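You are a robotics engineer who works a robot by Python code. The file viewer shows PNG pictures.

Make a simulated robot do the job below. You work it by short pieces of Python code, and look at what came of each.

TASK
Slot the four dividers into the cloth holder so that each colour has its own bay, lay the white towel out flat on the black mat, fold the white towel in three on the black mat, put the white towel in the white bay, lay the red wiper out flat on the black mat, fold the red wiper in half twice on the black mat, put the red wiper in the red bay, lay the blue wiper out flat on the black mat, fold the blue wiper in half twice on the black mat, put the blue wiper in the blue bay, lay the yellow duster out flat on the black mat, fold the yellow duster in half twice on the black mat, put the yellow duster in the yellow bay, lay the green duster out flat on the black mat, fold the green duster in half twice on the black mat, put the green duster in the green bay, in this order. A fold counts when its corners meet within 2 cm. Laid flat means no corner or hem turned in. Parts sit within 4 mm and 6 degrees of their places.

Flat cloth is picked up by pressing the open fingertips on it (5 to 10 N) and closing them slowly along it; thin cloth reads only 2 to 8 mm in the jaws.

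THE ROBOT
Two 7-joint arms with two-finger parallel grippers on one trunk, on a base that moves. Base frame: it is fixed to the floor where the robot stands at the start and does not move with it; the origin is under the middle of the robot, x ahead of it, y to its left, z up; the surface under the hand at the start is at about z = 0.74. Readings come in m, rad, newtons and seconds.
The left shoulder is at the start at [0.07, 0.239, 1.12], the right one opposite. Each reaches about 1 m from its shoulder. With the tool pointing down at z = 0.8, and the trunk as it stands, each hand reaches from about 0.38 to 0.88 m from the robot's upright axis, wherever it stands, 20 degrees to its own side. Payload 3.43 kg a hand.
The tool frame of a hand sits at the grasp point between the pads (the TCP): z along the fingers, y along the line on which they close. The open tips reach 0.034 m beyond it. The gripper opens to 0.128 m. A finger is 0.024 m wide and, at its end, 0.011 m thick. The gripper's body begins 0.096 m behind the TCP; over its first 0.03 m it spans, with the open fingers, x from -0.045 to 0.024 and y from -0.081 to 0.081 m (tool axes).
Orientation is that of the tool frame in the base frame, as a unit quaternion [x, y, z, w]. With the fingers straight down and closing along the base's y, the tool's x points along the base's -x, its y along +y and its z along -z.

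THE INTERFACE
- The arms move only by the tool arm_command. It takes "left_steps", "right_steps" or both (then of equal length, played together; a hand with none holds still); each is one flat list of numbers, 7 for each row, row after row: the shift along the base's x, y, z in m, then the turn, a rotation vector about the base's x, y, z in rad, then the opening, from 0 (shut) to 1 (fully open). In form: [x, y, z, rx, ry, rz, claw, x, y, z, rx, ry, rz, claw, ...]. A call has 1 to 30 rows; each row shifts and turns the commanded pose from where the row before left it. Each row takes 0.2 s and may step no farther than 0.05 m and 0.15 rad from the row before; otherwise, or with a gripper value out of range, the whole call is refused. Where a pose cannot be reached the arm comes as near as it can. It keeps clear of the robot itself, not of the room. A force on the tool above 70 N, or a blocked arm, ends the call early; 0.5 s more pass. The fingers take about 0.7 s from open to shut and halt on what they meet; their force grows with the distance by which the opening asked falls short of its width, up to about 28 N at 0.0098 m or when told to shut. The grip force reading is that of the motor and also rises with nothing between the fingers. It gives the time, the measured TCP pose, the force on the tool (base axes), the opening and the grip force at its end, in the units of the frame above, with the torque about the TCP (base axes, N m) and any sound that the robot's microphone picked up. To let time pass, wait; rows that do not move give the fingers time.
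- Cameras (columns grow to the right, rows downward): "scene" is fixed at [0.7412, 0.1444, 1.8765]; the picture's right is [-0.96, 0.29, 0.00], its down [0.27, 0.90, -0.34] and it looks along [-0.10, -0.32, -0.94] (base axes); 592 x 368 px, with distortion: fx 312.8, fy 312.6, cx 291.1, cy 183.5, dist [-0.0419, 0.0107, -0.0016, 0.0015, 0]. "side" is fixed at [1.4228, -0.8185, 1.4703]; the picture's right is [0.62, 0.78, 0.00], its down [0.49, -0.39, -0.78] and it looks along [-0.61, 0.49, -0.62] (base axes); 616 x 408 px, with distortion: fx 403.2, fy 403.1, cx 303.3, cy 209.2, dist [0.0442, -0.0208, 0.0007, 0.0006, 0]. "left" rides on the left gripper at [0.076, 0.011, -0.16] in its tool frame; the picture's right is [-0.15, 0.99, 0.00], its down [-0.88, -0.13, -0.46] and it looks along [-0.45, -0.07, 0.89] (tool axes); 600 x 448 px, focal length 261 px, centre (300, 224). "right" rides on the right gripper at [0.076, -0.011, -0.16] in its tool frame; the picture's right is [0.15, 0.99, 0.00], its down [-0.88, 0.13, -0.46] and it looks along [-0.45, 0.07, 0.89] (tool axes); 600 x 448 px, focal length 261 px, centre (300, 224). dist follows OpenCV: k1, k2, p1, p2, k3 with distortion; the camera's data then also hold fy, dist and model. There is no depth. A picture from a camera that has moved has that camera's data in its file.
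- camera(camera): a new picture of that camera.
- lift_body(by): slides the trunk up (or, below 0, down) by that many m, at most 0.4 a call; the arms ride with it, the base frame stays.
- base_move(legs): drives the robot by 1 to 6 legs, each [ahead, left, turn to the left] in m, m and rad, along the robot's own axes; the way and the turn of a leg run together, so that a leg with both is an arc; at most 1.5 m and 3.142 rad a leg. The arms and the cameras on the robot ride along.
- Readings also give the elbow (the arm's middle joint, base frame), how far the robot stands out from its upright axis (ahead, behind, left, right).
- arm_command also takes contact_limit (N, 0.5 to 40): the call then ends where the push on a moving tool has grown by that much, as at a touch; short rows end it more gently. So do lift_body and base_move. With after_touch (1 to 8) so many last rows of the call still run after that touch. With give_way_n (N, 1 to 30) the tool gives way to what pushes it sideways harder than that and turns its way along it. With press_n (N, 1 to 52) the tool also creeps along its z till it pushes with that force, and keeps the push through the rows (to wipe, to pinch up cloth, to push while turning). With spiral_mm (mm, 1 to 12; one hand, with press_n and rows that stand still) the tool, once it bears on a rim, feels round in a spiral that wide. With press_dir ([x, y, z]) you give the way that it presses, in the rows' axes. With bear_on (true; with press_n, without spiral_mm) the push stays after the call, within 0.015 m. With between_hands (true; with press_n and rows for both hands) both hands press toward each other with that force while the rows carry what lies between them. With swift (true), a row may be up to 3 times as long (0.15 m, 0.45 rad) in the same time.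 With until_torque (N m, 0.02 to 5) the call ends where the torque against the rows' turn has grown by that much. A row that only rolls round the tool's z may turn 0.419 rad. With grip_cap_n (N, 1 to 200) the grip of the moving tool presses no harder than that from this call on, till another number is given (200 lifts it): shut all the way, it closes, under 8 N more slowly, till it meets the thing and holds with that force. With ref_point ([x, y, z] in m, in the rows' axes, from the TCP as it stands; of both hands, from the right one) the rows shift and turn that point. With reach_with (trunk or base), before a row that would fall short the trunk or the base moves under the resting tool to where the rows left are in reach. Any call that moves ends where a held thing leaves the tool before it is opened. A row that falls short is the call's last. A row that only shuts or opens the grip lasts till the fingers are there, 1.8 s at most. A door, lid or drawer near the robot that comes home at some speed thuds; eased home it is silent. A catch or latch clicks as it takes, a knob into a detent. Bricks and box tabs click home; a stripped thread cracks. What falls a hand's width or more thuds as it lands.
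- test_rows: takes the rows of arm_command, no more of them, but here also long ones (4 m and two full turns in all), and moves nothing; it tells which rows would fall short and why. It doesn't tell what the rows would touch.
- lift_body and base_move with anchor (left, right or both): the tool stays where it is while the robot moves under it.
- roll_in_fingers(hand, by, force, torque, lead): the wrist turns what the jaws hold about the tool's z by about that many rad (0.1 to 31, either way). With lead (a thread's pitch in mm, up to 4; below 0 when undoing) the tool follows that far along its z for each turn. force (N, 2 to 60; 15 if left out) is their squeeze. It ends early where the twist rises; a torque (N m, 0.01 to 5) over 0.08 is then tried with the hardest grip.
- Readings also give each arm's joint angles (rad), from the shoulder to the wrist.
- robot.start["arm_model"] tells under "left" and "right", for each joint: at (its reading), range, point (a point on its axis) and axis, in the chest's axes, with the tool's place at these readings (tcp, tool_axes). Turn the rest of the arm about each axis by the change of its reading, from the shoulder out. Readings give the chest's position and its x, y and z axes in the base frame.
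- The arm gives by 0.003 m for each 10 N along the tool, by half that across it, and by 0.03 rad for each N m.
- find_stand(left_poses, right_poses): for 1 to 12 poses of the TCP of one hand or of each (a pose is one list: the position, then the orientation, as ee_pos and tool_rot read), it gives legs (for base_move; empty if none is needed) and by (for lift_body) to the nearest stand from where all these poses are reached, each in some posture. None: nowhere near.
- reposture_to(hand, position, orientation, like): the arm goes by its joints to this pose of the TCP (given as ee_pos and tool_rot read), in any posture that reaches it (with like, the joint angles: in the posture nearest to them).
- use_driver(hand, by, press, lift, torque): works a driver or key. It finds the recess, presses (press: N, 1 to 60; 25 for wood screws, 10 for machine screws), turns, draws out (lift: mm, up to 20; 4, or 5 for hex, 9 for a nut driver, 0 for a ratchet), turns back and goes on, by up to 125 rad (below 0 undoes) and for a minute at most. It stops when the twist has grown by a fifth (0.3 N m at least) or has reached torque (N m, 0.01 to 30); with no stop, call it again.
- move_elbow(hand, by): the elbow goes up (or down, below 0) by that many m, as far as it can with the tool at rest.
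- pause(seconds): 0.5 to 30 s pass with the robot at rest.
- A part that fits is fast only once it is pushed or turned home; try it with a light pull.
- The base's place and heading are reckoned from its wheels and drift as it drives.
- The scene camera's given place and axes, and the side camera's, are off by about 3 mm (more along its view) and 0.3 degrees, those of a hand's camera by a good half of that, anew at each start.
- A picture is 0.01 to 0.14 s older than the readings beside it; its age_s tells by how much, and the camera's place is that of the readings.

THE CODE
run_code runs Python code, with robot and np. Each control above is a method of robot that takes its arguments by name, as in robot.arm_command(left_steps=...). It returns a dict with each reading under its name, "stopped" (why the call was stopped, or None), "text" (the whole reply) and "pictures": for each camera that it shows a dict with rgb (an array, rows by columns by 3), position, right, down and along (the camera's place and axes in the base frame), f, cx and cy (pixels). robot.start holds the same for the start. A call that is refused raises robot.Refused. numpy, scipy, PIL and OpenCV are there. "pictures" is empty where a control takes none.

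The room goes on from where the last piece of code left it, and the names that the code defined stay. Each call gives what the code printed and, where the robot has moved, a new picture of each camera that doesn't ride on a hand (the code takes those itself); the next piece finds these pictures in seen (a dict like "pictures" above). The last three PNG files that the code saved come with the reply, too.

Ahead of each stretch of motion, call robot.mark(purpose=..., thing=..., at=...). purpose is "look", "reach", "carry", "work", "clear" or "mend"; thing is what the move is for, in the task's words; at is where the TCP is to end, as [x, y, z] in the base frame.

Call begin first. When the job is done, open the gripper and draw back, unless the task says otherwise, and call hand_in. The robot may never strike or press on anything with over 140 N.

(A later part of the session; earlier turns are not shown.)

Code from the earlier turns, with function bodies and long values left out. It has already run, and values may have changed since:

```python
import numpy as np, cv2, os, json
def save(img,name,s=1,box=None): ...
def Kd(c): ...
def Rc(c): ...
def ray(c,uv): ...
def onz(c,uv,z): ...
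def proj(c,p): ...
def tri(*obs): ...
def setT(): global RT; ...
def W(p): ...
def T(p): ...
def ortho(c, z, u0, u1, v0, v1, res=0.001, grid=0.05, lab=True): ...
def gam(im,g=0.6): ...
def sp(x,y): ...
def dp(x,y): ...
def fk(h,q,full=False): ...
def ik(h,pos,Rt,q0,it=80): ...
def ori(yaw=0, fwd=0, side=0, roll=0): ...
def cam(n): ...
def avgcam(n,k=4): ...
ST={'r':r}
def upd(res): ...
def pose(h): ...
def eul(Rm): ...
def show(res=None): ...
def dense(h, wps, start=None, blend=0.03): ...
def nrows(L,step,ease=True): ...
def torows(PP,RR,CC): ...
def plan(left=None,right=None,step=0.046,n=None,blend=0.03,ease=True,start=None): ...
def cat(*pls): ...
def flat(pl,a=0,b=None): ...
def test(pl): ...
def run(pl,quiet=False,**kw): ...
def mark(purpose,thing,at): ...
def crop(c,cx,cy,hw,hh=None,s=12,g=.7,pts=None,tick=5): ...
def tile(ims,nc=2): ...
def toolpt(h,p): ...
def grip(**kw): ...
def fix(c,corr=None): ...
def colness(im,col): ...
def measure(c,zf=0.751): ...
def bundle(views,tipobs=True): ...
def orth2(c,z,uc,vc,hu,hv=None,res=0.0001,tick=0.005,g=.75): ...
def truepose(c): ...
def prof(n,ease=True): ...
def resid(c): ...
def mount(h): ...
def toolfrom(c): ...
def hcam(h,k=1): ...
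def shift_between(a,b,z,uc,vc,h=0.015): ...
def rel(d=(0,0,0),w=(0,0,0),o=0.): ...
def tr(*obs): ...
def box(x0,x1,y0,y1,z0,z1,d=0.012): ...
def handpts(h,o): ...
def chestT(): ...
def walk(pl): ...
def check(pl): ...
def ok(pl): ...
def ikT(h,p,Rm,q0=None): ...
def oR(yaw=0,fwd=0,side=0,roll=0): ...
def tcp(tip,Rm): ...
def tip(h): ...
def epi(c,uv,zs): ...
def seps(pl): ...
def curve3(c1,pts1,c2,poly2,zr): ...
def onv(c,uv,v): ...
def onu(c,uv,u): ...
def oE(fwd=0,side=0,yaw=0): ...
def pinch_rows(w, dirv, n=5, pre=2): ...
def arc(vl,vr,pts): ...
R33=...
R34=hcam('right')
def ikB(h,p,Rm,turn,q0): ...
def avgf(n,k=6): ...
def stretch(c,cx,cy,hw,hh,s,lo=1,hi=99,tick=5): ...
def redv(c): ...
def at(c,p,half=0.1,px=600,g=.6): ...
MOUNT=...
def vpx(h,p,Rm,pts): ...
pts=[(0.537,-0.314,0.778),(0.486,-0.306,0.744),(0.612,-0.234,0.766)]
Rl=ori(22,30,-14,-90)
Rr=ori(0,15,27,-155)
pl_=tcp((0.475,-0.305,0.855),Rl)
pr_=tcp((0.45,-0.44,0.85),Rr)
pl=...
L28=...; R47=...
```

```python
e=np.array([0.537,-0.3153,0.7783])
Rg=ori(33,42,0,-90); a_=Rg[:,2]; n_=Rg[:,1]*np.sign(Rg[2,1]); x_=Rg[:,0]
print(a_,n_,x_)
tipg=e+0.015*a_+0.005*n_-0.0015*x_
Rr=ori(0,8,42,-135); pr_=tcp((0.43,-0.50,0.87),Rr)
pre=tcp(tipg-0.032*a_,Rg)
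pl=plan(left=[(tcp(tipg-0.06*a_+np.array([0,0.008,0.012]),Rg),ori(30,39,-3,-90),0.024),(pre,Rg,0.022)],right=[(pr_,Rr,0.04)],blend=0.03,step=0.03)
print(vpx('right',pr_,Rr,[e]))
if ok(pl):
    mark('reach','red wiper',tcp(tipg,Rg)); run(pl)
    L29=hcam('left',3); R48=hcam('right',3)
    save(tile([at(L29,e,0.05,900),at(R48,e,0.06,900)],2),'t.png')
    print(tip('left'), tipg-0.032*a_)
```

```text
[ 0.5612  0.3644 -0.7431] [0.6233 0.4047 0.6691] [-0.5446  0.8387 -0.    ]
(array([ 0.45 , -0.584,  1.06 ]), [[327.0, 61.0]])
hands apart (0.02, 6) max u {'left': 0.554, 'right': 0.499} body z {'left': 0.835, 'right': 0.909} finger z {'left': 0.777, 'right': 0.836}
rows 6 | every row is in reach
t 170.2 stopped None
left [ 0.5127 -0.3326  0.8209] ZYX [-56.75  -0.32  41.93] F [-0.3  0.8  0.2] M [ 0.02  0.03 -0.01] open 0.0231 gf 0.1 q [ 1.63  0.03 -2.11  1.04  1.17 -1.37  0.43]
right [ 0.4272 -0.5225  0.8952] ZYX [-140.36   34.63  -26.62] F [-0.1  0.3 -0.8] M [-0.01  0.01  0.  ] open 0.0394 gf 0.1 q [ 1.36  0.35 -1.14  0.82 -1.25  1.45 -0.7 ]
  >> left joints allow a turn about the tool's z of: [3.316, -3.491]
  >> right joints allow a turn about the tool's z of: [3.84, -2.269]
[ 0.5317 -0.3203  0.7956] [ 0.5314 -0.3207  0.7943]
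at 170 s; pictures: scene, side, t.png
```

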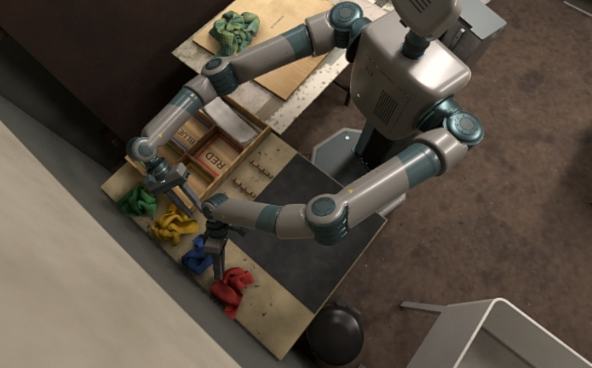

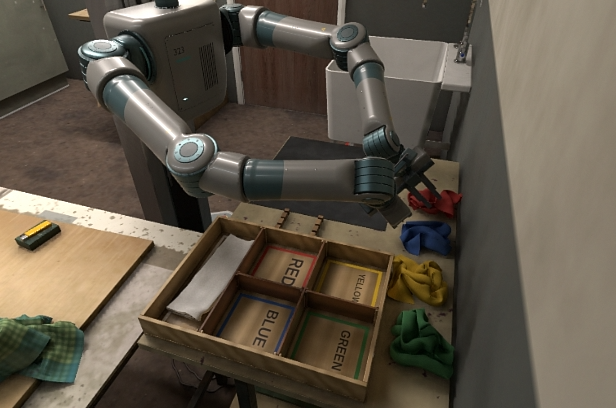

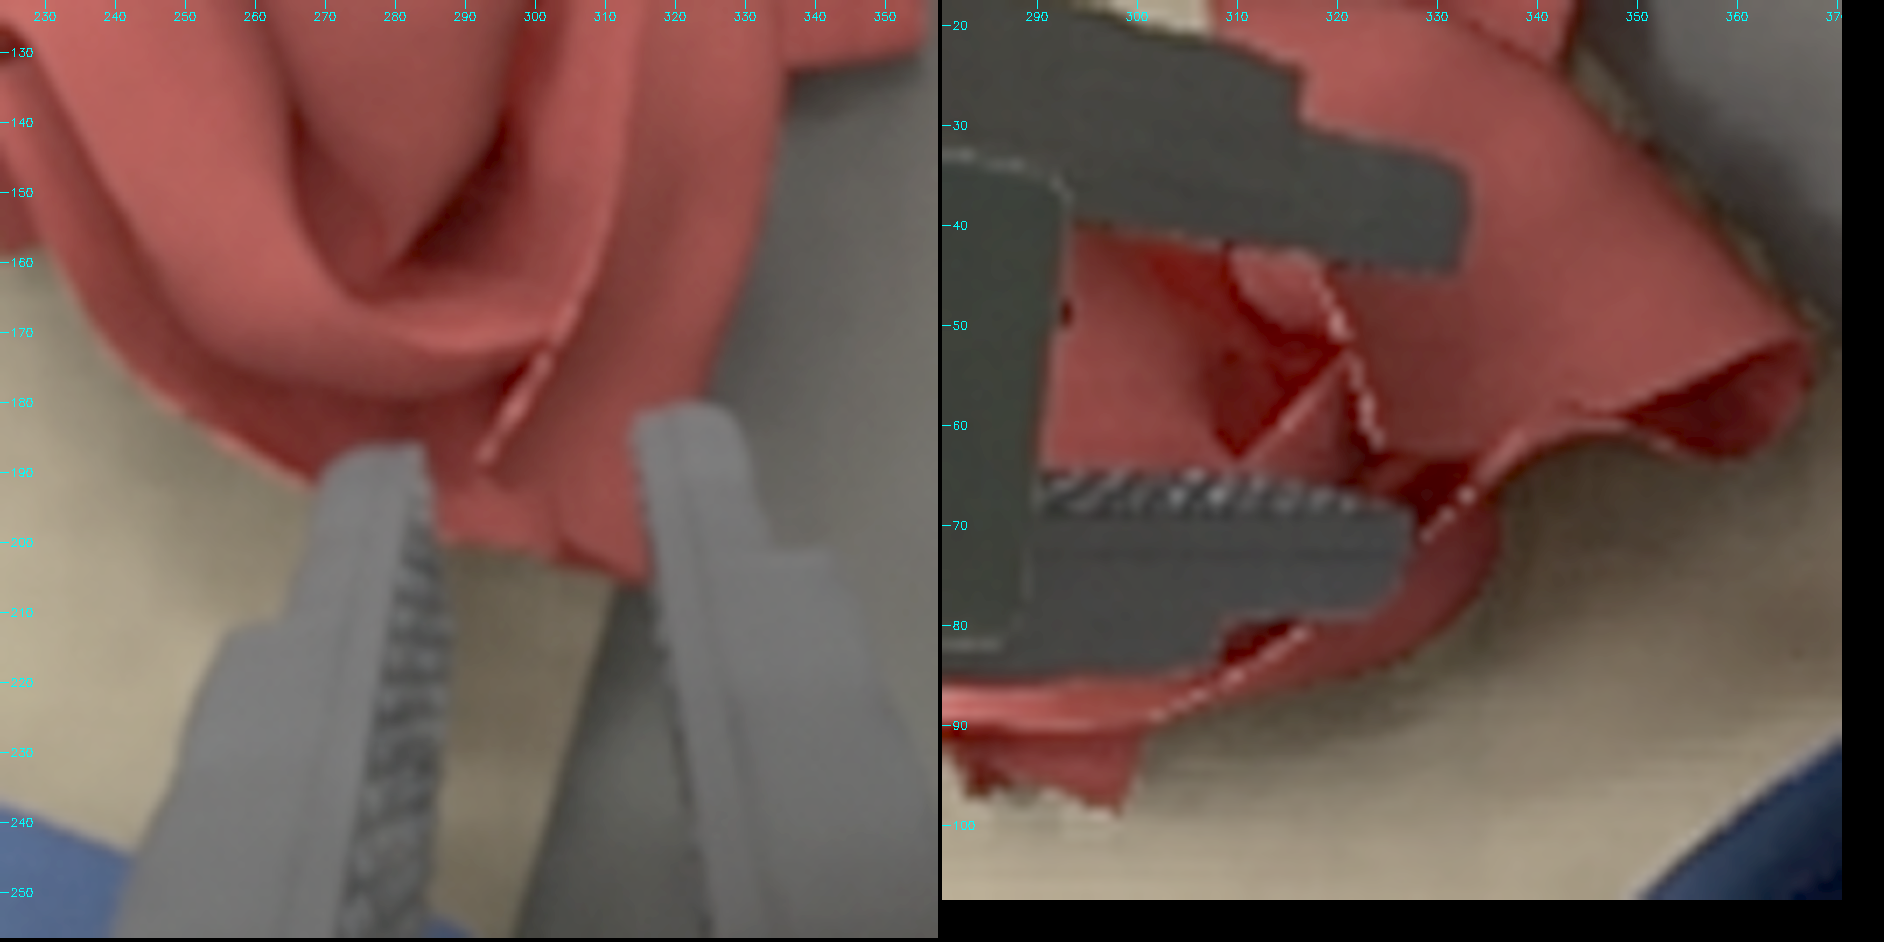

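```python
e2,er=tr((L29,(292.5,189)),(R48,(324.5,63))); print(e2,er, tr((L29,(292.5,189)),(R48,(324.5,63)),(R47,(279,75)),(L28,(308,174))))
p,Rm=pose('left'); print('corner in tool',(e2-p)@Rm)
rg,er=tr((L29,(301,172)),(R48,(321,53))); print('ridge',rg,er,(rg-p)@Rm)
# fingertip check
o=ST['r']['left_opening']
ft=[p+Rm@np.array([x,y,0.034]) for x in (-.012,.012) for y in (-o/2,o/2)]
print([np.round(proj(fix(R48),W(f)),1).tolist() for f in ft]); print([np.round(proj(fix(L29),W(f)),1).tolist() for f in ft])
```

```text
[ 0.5351 -0.314   0.7803] [0.64, 0.49] (array([ 0.5359, -0.3148,  0.7797]), [1.32, 1.01, 1.74, 0.52])
corner in tool [ 0.0035 -0.0055  0.0496]
ridge [ 0.5386 -0.2982  0.7811] [0.35, 0.27] [0.0148 0.0037 0.0567]
[[328.7, 70.4], [333.1, 48.3], [312.2, 66.3], [315.8, 44.5]]
[[287.2, 214.4], [315.4, 210.6], [281.9, 186.5], [311.5, 182.2]]
at 170 s; pictures: none, as the robot has not moved
```

```python
pl=plan(left=[(p+Rm@np.array([0.0005,0,0.031]),Rm,0.022)],n=3)
mark('reach','red wiper',p+Rm@np.array([0.0005,0,0.031]))
pl['left']=[list(r) for r in pl['left']]+[rel(o=0.012),rel(o=0.004),rel(o=0),rel(o=0)]
run(pl)
L30=hcam('left',3); R49=hcam('right',3)
save(tile([at(L30,e,0.05,900),at(R49,e,0.06,900)],2),'t.png')
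```

```text
t 172.4 stopped None
left [ 0.5315 -0.3208  0.7972] ZYX [-56.69   0.14  41.84] F [-0.7  0.1 -0.8] M [ 0.   -0.01 -0.02] open 0.0012 gf 28.4 q [ 1.58  0.03 -2.11  0.96  1.15 -1.33  0.38]
right [ 0.4268 -0.5223  0.8945] ZYX [-140.36   34.63  -26.62] F [-0.3  0.1 -0.3] M [-0.02 -0.02  0.05] open 0.0394 gf 0.1 q [ 1.36  0.35 -1.14  0.82 -1.25  1.45 -0.69]
  >> left joints allow a turn about the tool's z of: [3.316, -2.793]
at 172 s; pictures: scene, side, t.png
```

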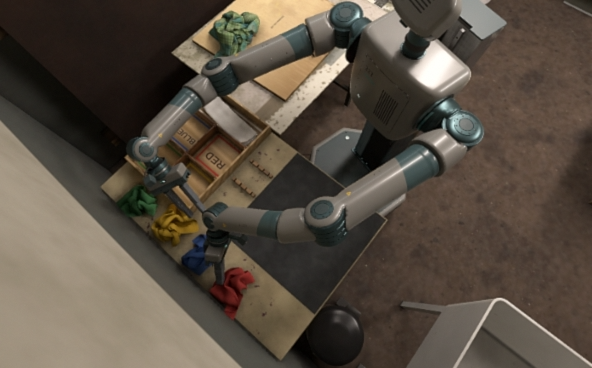

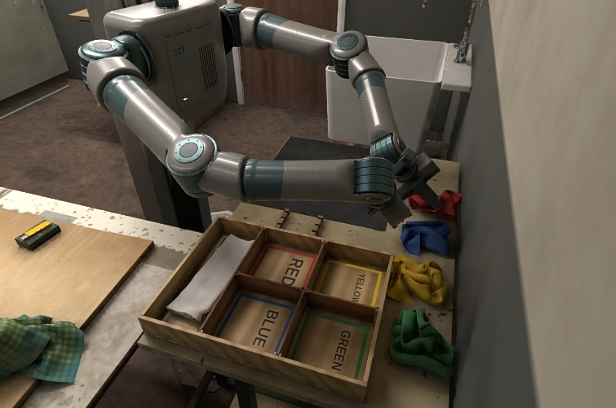

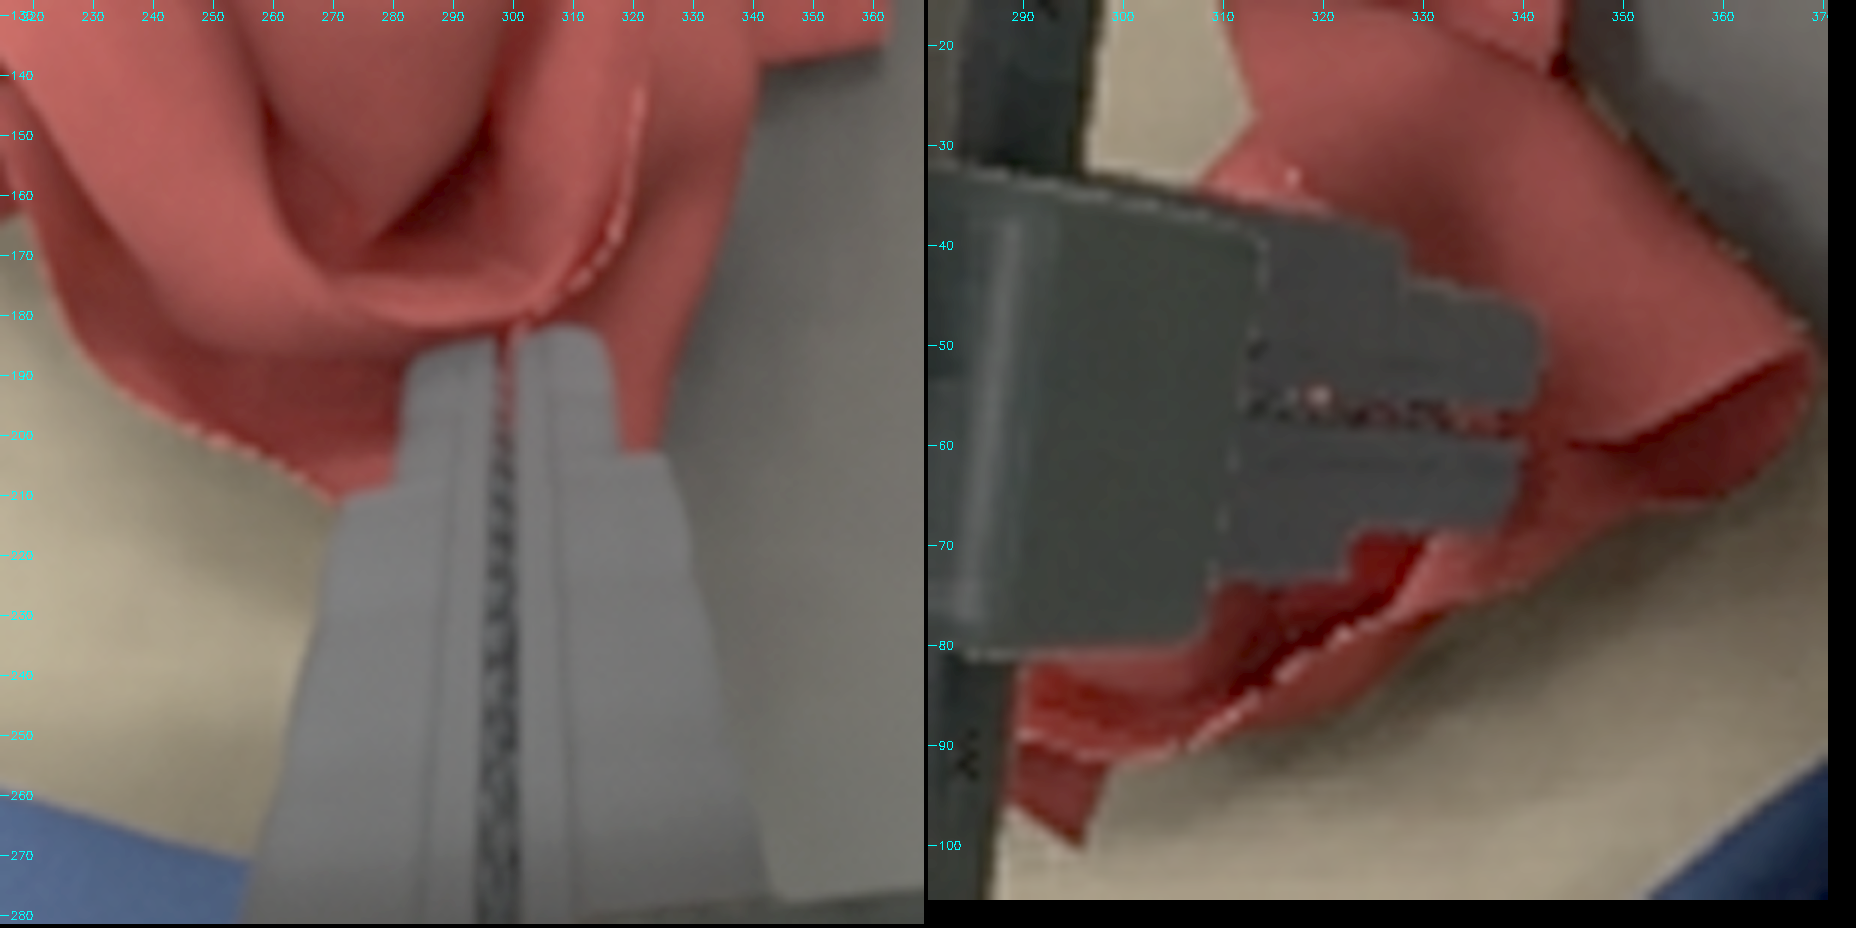

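```python
Rl=ori(5,28,-8,-90); pl_=tcp((0.465,-0.215,0.945),Rl)
Rr=ori(0,8,45,-125); pr_=tcp((0.44,-0.47,0.865),Rr)
pl=plan(left=[(tcp((0.535,-0.29,0.83),Rg),ori(26,38,-2,-90),0),(pl_,Rl,0)],blend=0.05,step=0.036)
if ok(pl):
    mark('carry','red wiper',pl_); run(pl)
    L31=hcam('left',3); R50=hcam('right',3); S=avgcam('scene',3); D=avgcam('side',3)
    save(tile([at(S,(0.5,-0.26,0.82),0.15,900),at(D,(0.5,-0.26,0.82),0.15,900)],2),'t.png')
    save(R50['rgb'],'r.png',2); save(L31['rgb'],'l.png',2)
```

```text
hands apart (0.029, 0) max u {'left': 0.566, 'right': 0.499} body z {'left': 0.813, 'right': 0.909} finger z {'left': 0.762, 'right': 0.85}
rows 8 | every row is in reach
t 174.9 stopped None
left [ 0.4481 -0.2093  0.9758] ZYX [-88.71  -7.33  28.52] F [ 0.1  0.  -0.3] M [-0.02 -0.03  0.03] open 0.0012 gf 28.1 q [ 1.98  0.64 -2.    1.76  1.37 -1.13 -0.08]
right [ 0.4272 -0.52    0.895 ] ZYX [-140.33   34.47  -26.4 ] F [-0.1 -0.4 -0.8] M [-0.04 -0.01  0.  ] open 0.0394 gf 0.0 q [ 1.37  0.35 -1.16  0.82 -1.24  1.44 -0.69]
  >> left joints allow a turn about the tool's z of: [2.967, -3.142]
at 176 s; pictures: scene, side, t.png, r.png, l.png
```

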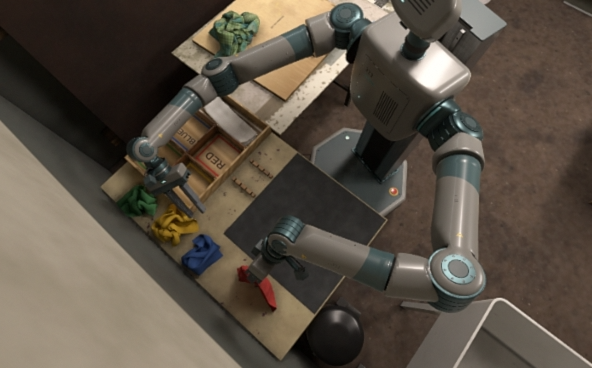

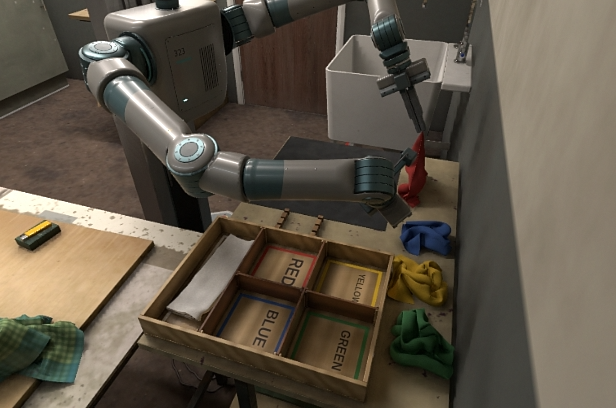

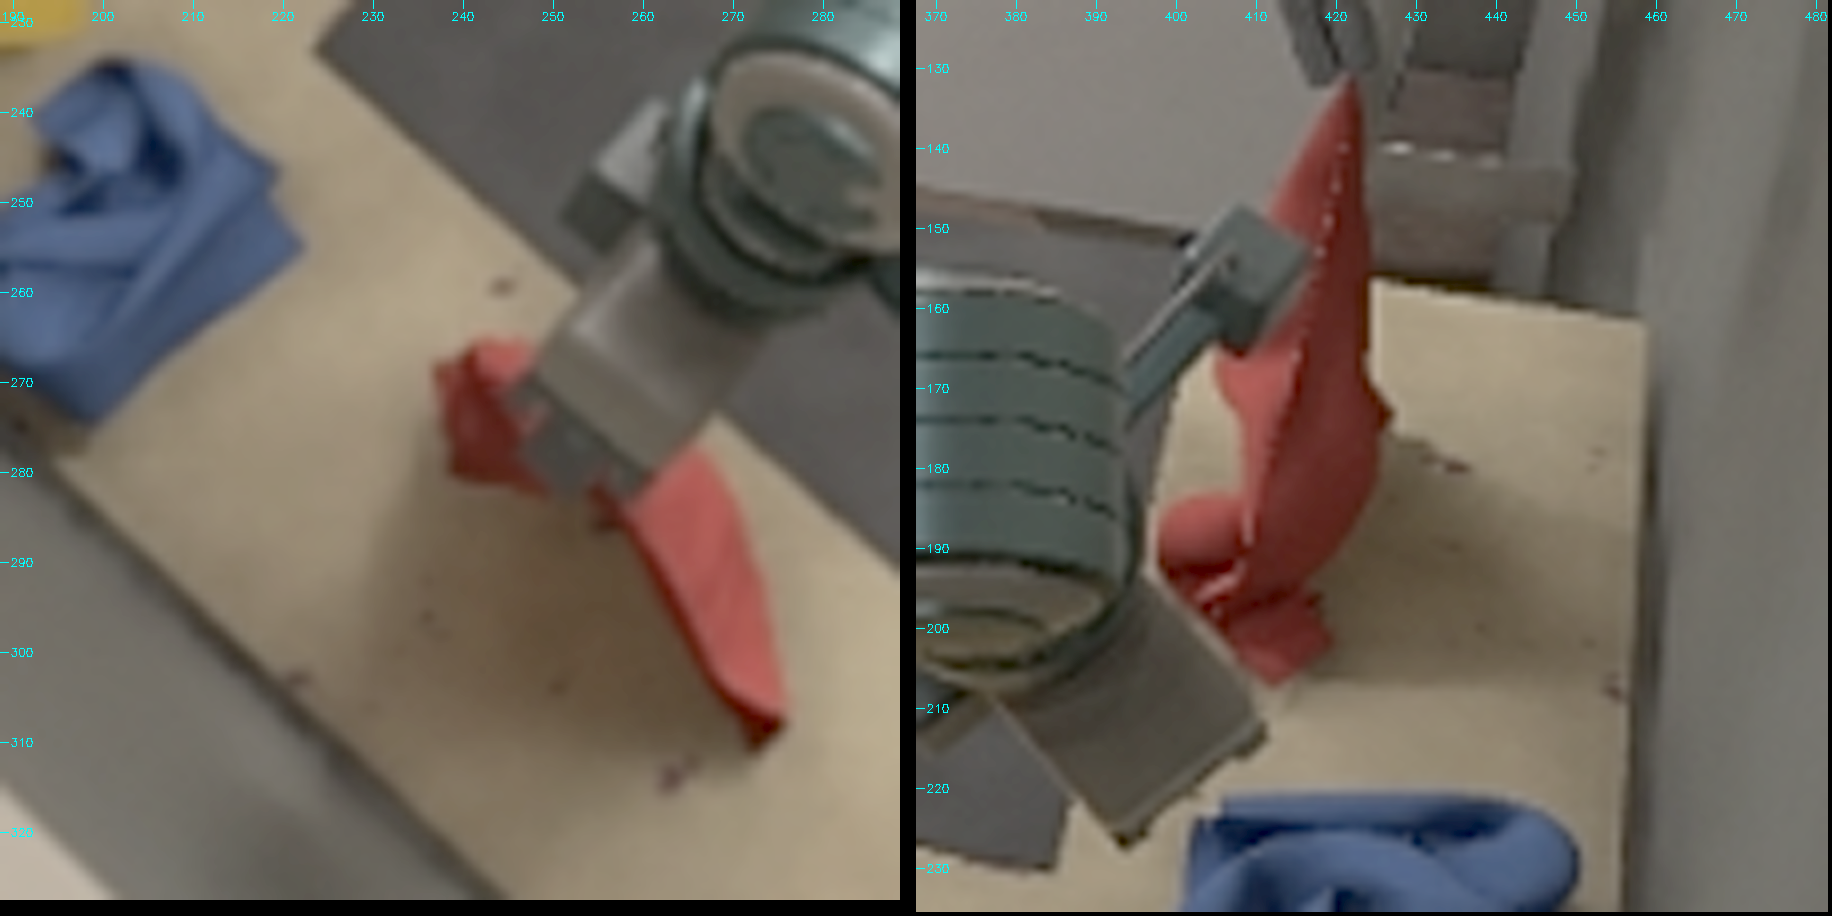

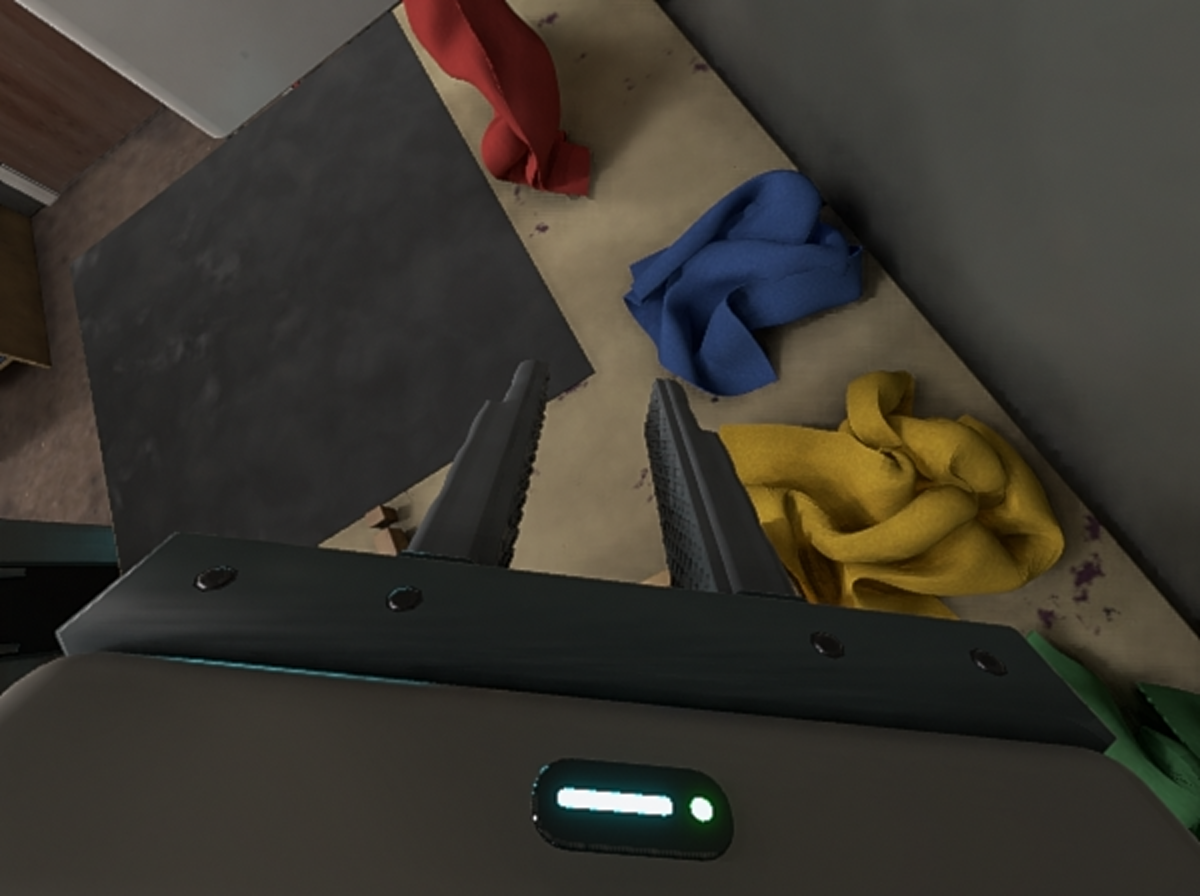

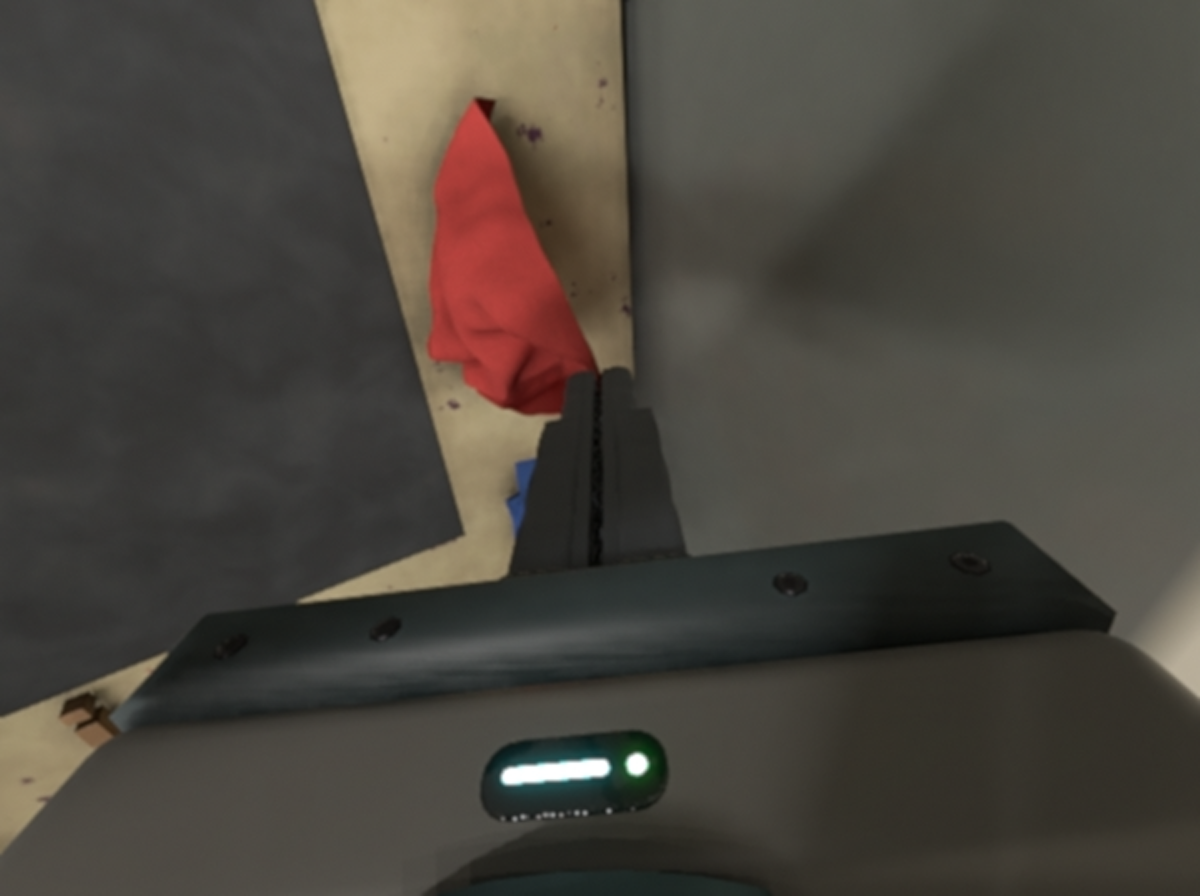

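```python
save(tile([crop(R50,268,72,36,s=12,g=.55),crop(L31,255,180,40,s=11,g=.6),crop(D,409,195,18,s=24),crop(S,245,273,14,s=30)],2),'t.png')
print(T(onz(fix(R50),(294,98),0.741)),T(onz(fix(D),(413,207),0.741)))
```

```text
[ 0.4829 -0.3013  0.741 ] [ 0.4821 -0.2935  0.741 ]
at 176 s; pictures: t.png
```

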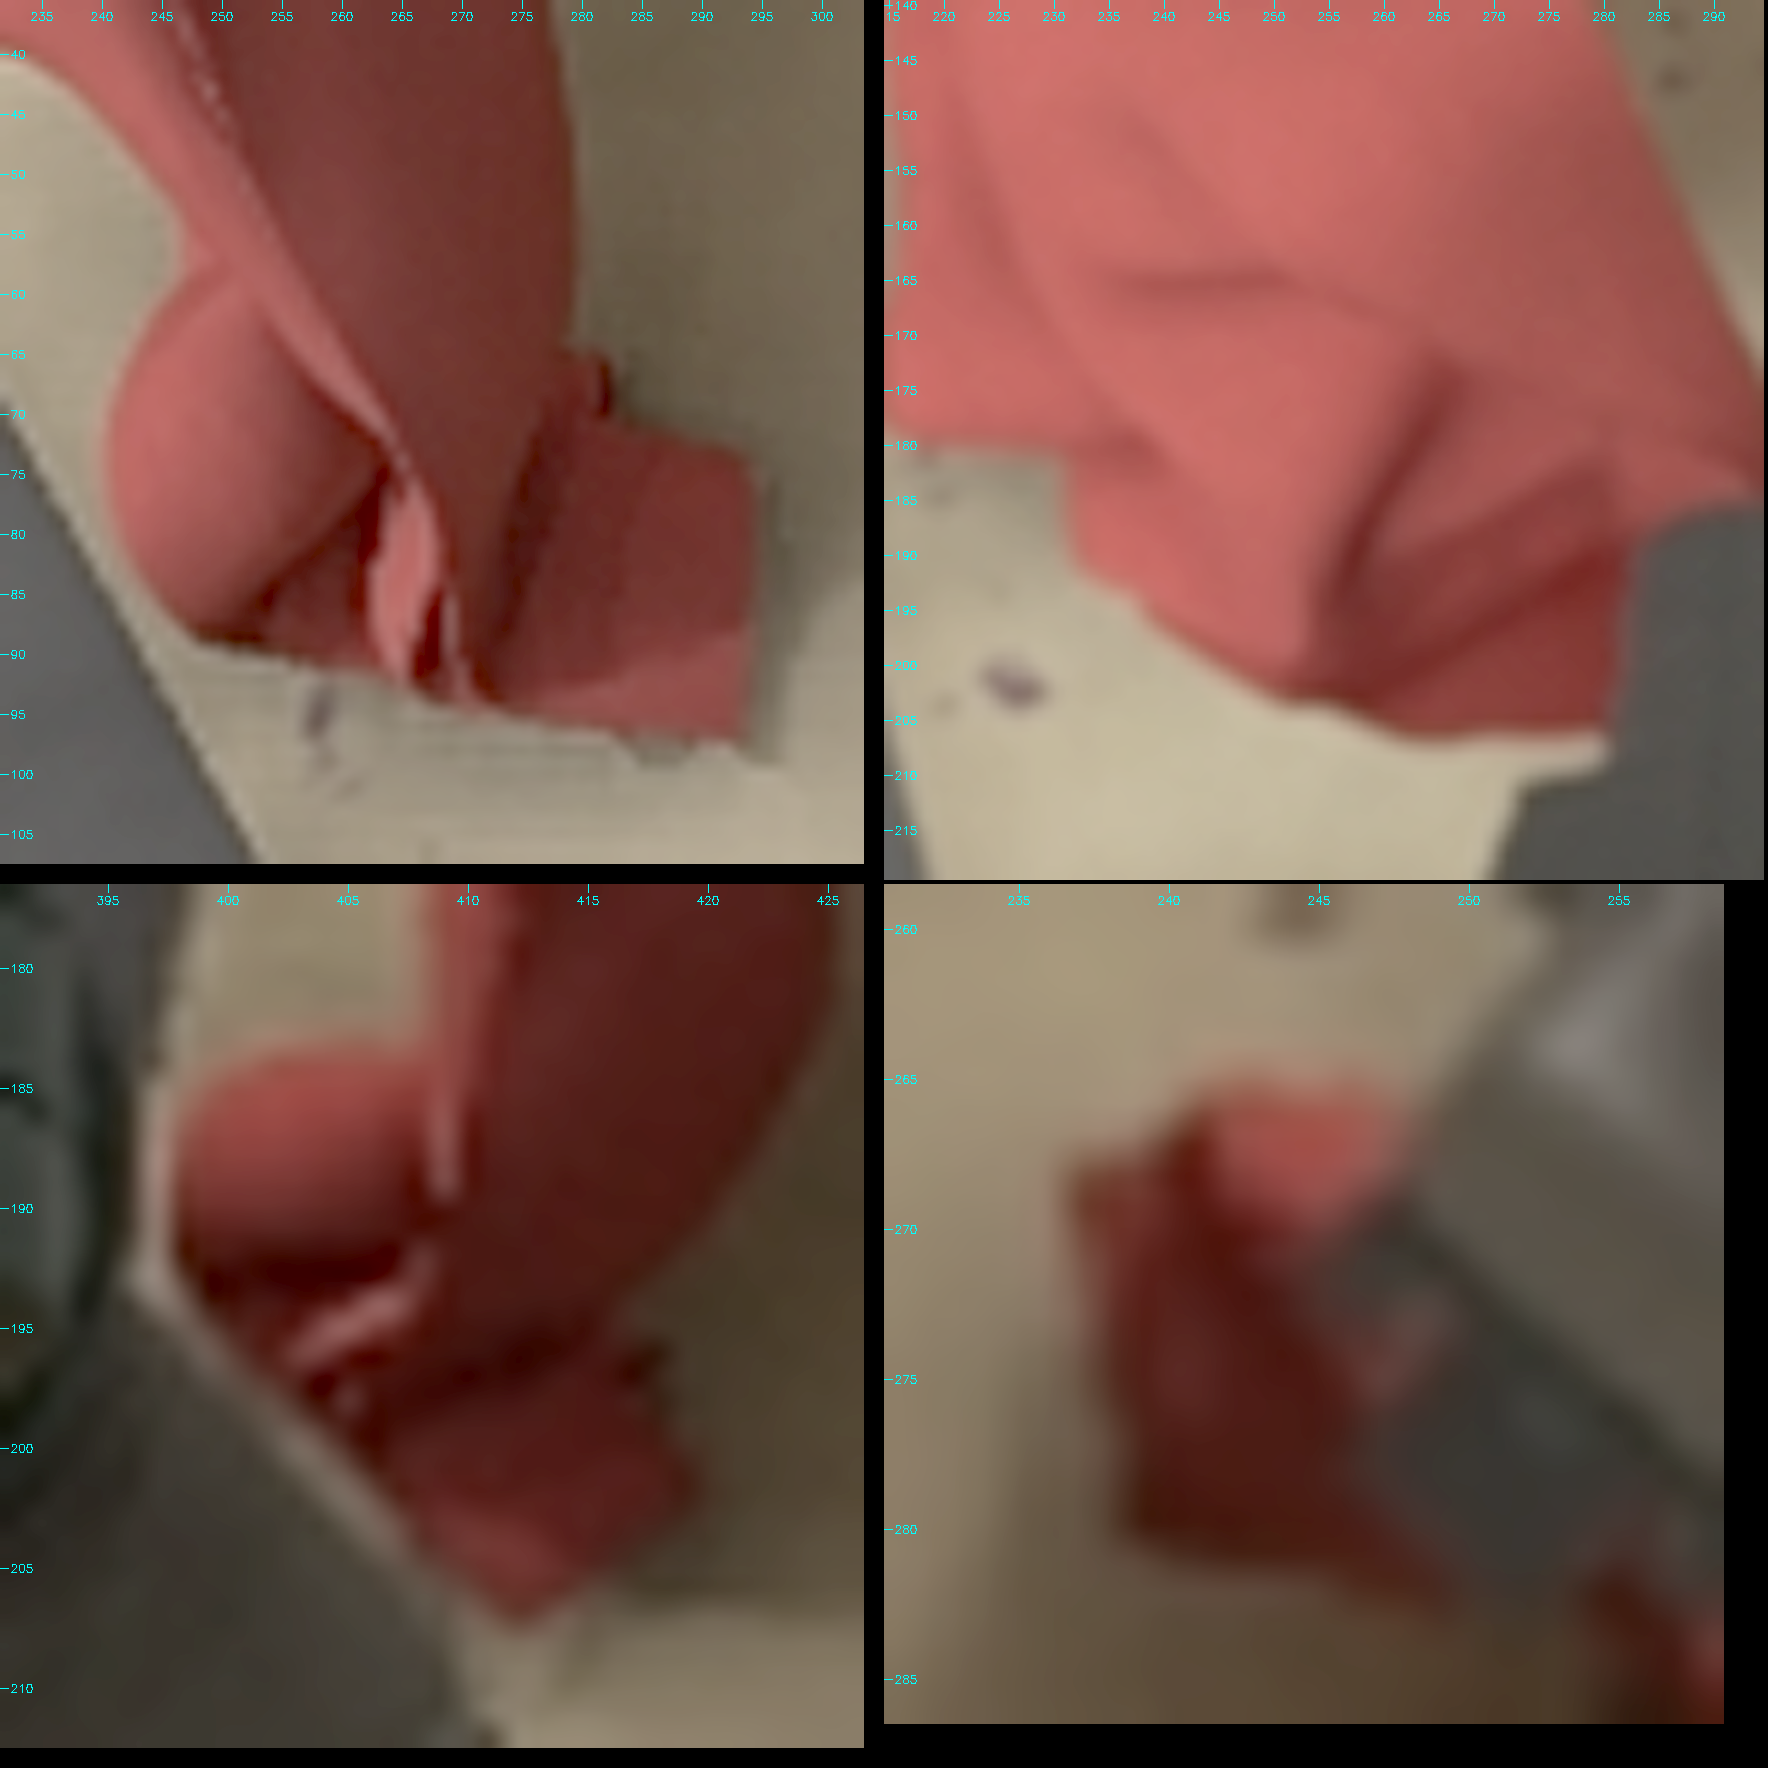

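```python
print('a',tr((R50,(293.5,97.5)),(D,(412,207.3)),(S,(236.3,267.8))))
print('a',tr((R50,(293.5,97.5)),(S,(236.3,267.8))))
print('h3',tr((R50,(294.5,73.5)),(D,(419.7,202))))
print('h1',tr((R50,(270,94.5)),(L31,(256,204))))
print('h1b',tr((R50,(262,90)),(L31,(250,203.5))))
save(tile([orth2(c,0.744,0.47,-0.275,0.05,res=0.00012,tick=0.01,g=.55) for c in (R50,L31,D,S)],2),'t2.png')
print(fix(R50)['position'].round(3),T(fix(R50)['position']),T(fix(L31)['position']))
```

```text
a (array([ 0.4821, -0.3043,  0.7467]), [0.45, 0.97, 0.77])
a (array([ 0.4835, -0.3042,  0.7457]), [0.89, 0.37])
h3 (array([ 0.4994, -0.2762,  0.7517]), [1.45, 0.68])
h1 (array([ 0.4665, -0.2997,  0.7752]), [9.03, 8.1])
h1b (array([ 0.4583, -0.2927,  0.7814]), [7.42, 6.87])
[ 1.024 -0.249  1.06 ] [ 0.45   -0.5812  1.0601] [ 0.3792 -0.1179  1.1093]
at 176 s; pictures: t2.png
```

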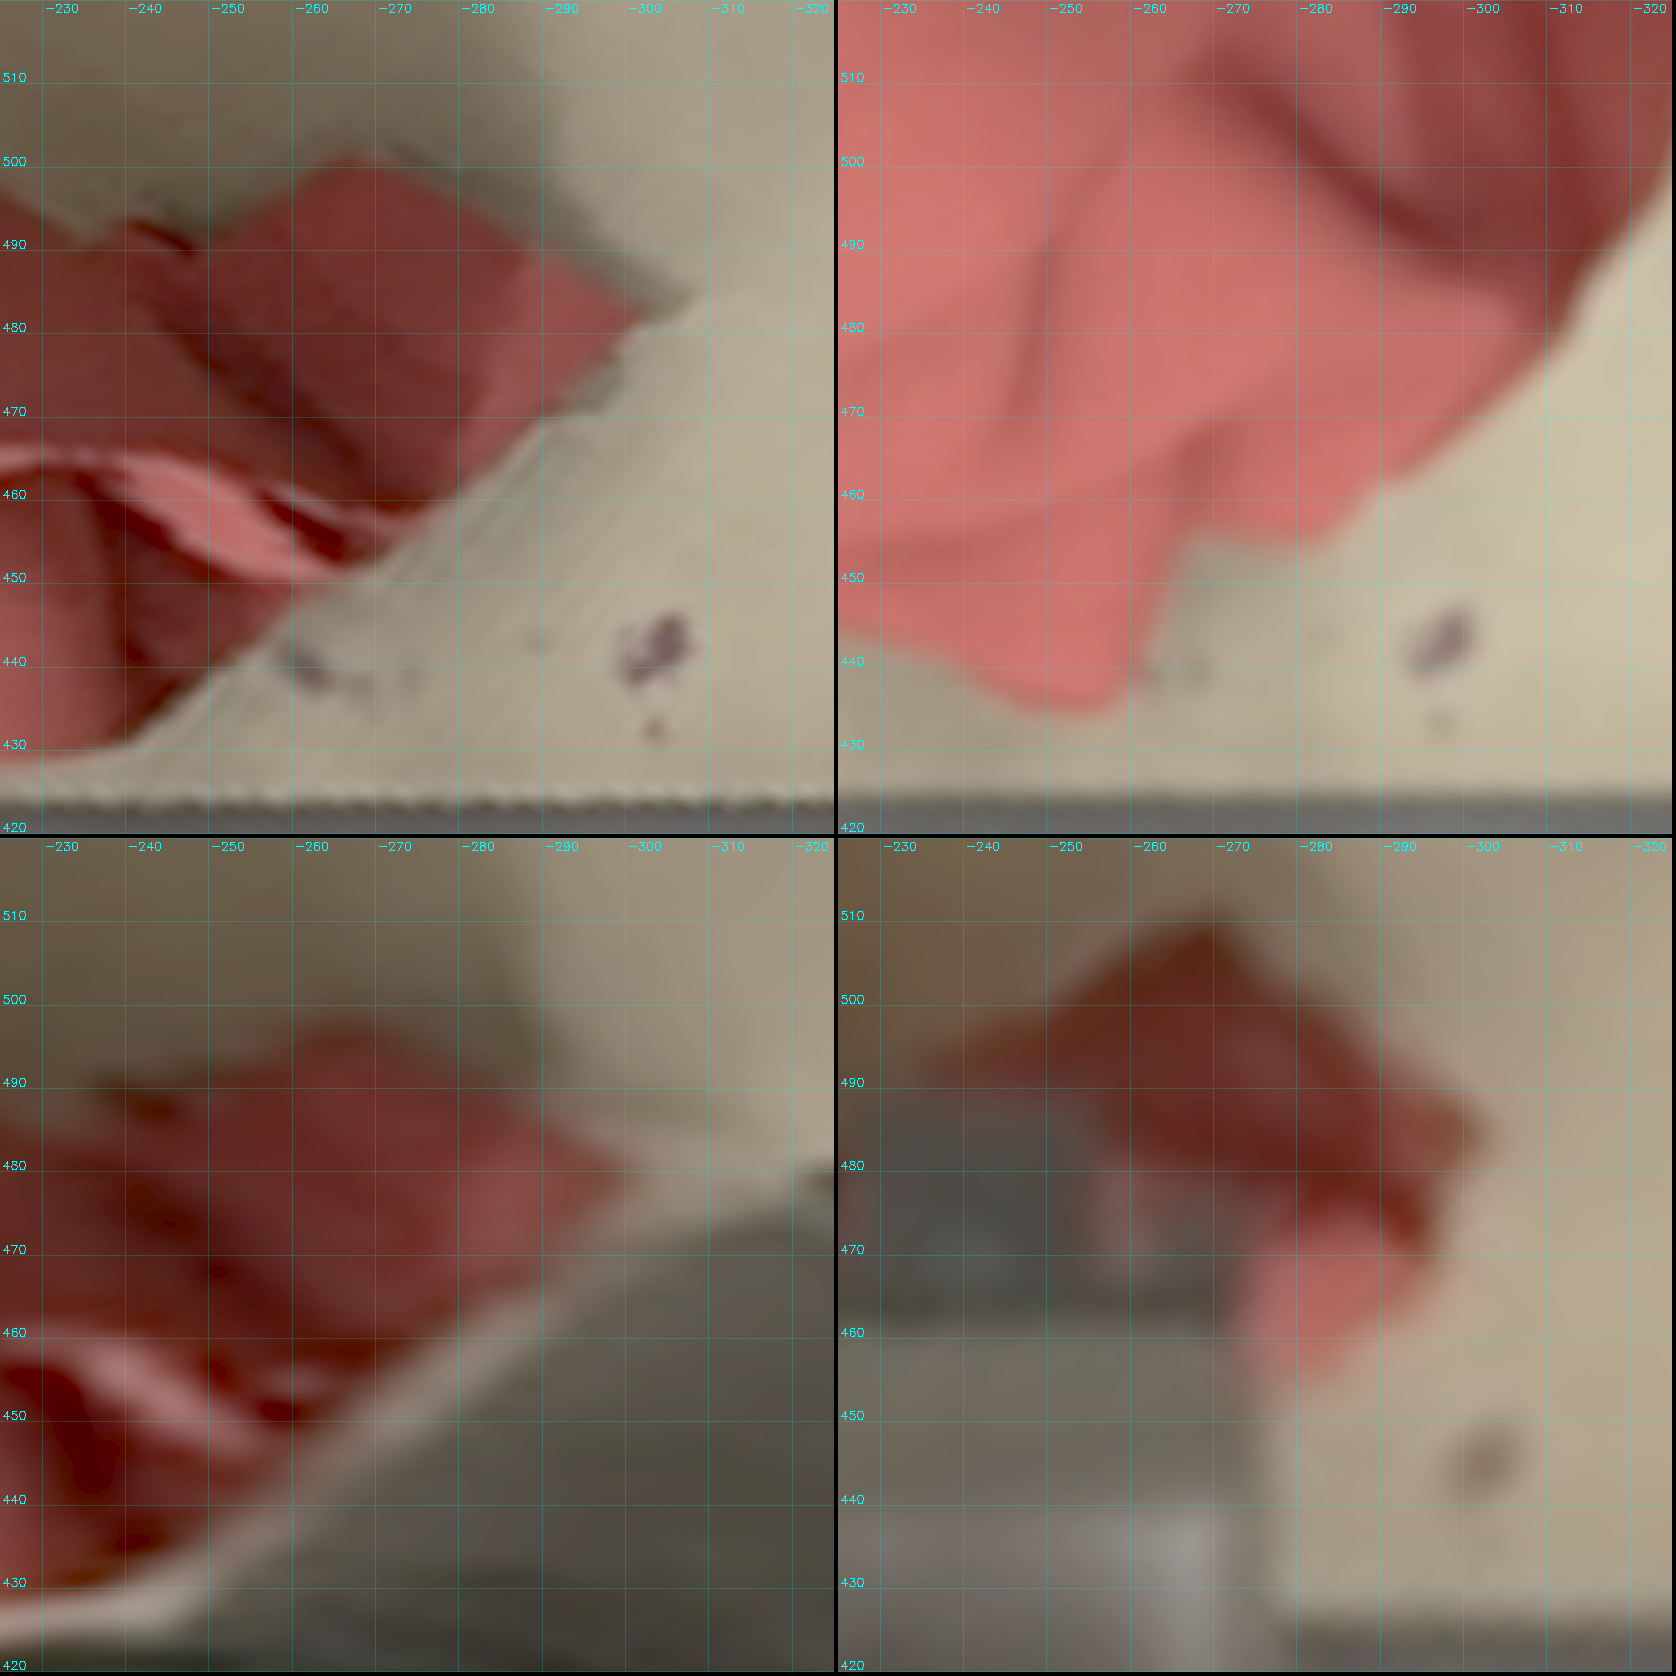

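```python
Rl=ori(0,25,-10,-90); pl_=tcp((0.41,-0.18,1.085),Rl)
Rr=ori(-25,0,62,-90); pr_=tcp((0.36,-0.315,0.875),Rr)
pl=plan(left=[(pl_,Rl,0)],right=[(pr_,Rr,0.036)],step=0.034)
print(ikT('right',pr_,Rr),ikT('left',pl_,Rl)); print(vpx('right',pr_,Rr,[(0.41,-0.2,0.84),(0.41,-0.18,1.0),(0.41,-0.18,0.75)]))
if ok(pl):
    mark('carry','red wiper',pl_); run(pl)
    L32=hcam('left',3); R51=hcam('right',3); S=avgcam('scene',3); D=avgcam('side',3)
    save(tile([at(S,(0.41,-0.2,0.88),0.15,900),at(D,(0.41,-0.2,0.88),0.2,900)],2),'t.png')
    save(R51['rgb'],'r.png',2); save(L32['rgb'],'l.png',2)
```

```text
(array([ 1.08,  0.48, -1.13,  1.63, -1.52,  0.79, -0.53]), 0.0) (array([ 2.2 ,  0.75, -1.91,  1.78,  1.68, -1.28, -0.34]), 0.0)
(array([ 0.293, -0.433,  1.033]), [[300.0, 135.0], [320.0, -69.0], [288.0, 177.0]])
hands apart (0.218, 5) max u {'left': 0.478, 'right': 0.5} body z {'left': 1.016, 'right': 0.896} finger z {'left': 0.938, 'right': 0.85}
rows 8 | every row is in reach
t 178.4 stopped None
left [ 0.3952 -0.1759  1.1141] ZYX [-94.24  -9.09  25.01] F [ 0.1 -0.3 -0.4] M [-0.01 -0.02  0.01] open 0.0012 gf 27.3 q [ 2.19  0.75 -1.88  1.79  1.67 -1.3  -0.34]
right [ 0.3459 -0.3454  0.8903] ZYX [-115.09   61.99   -0.49] F [ 0.8  0.8 -0.2] M [ 0.02 -0.01  0.01] open 0.0361 gf 0.0 q [ 1.08  0.49 -1.11  1.64 -1.52  0.8  -0.54]
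  >> left joints allow a turn about the tool's z of: [2.618, -3.316]
  >> right joints allow a turn about the tool's z of: [5.411, -2.443]
at 179 s; pictures: scene, side, t.png, r.png, l.png
```

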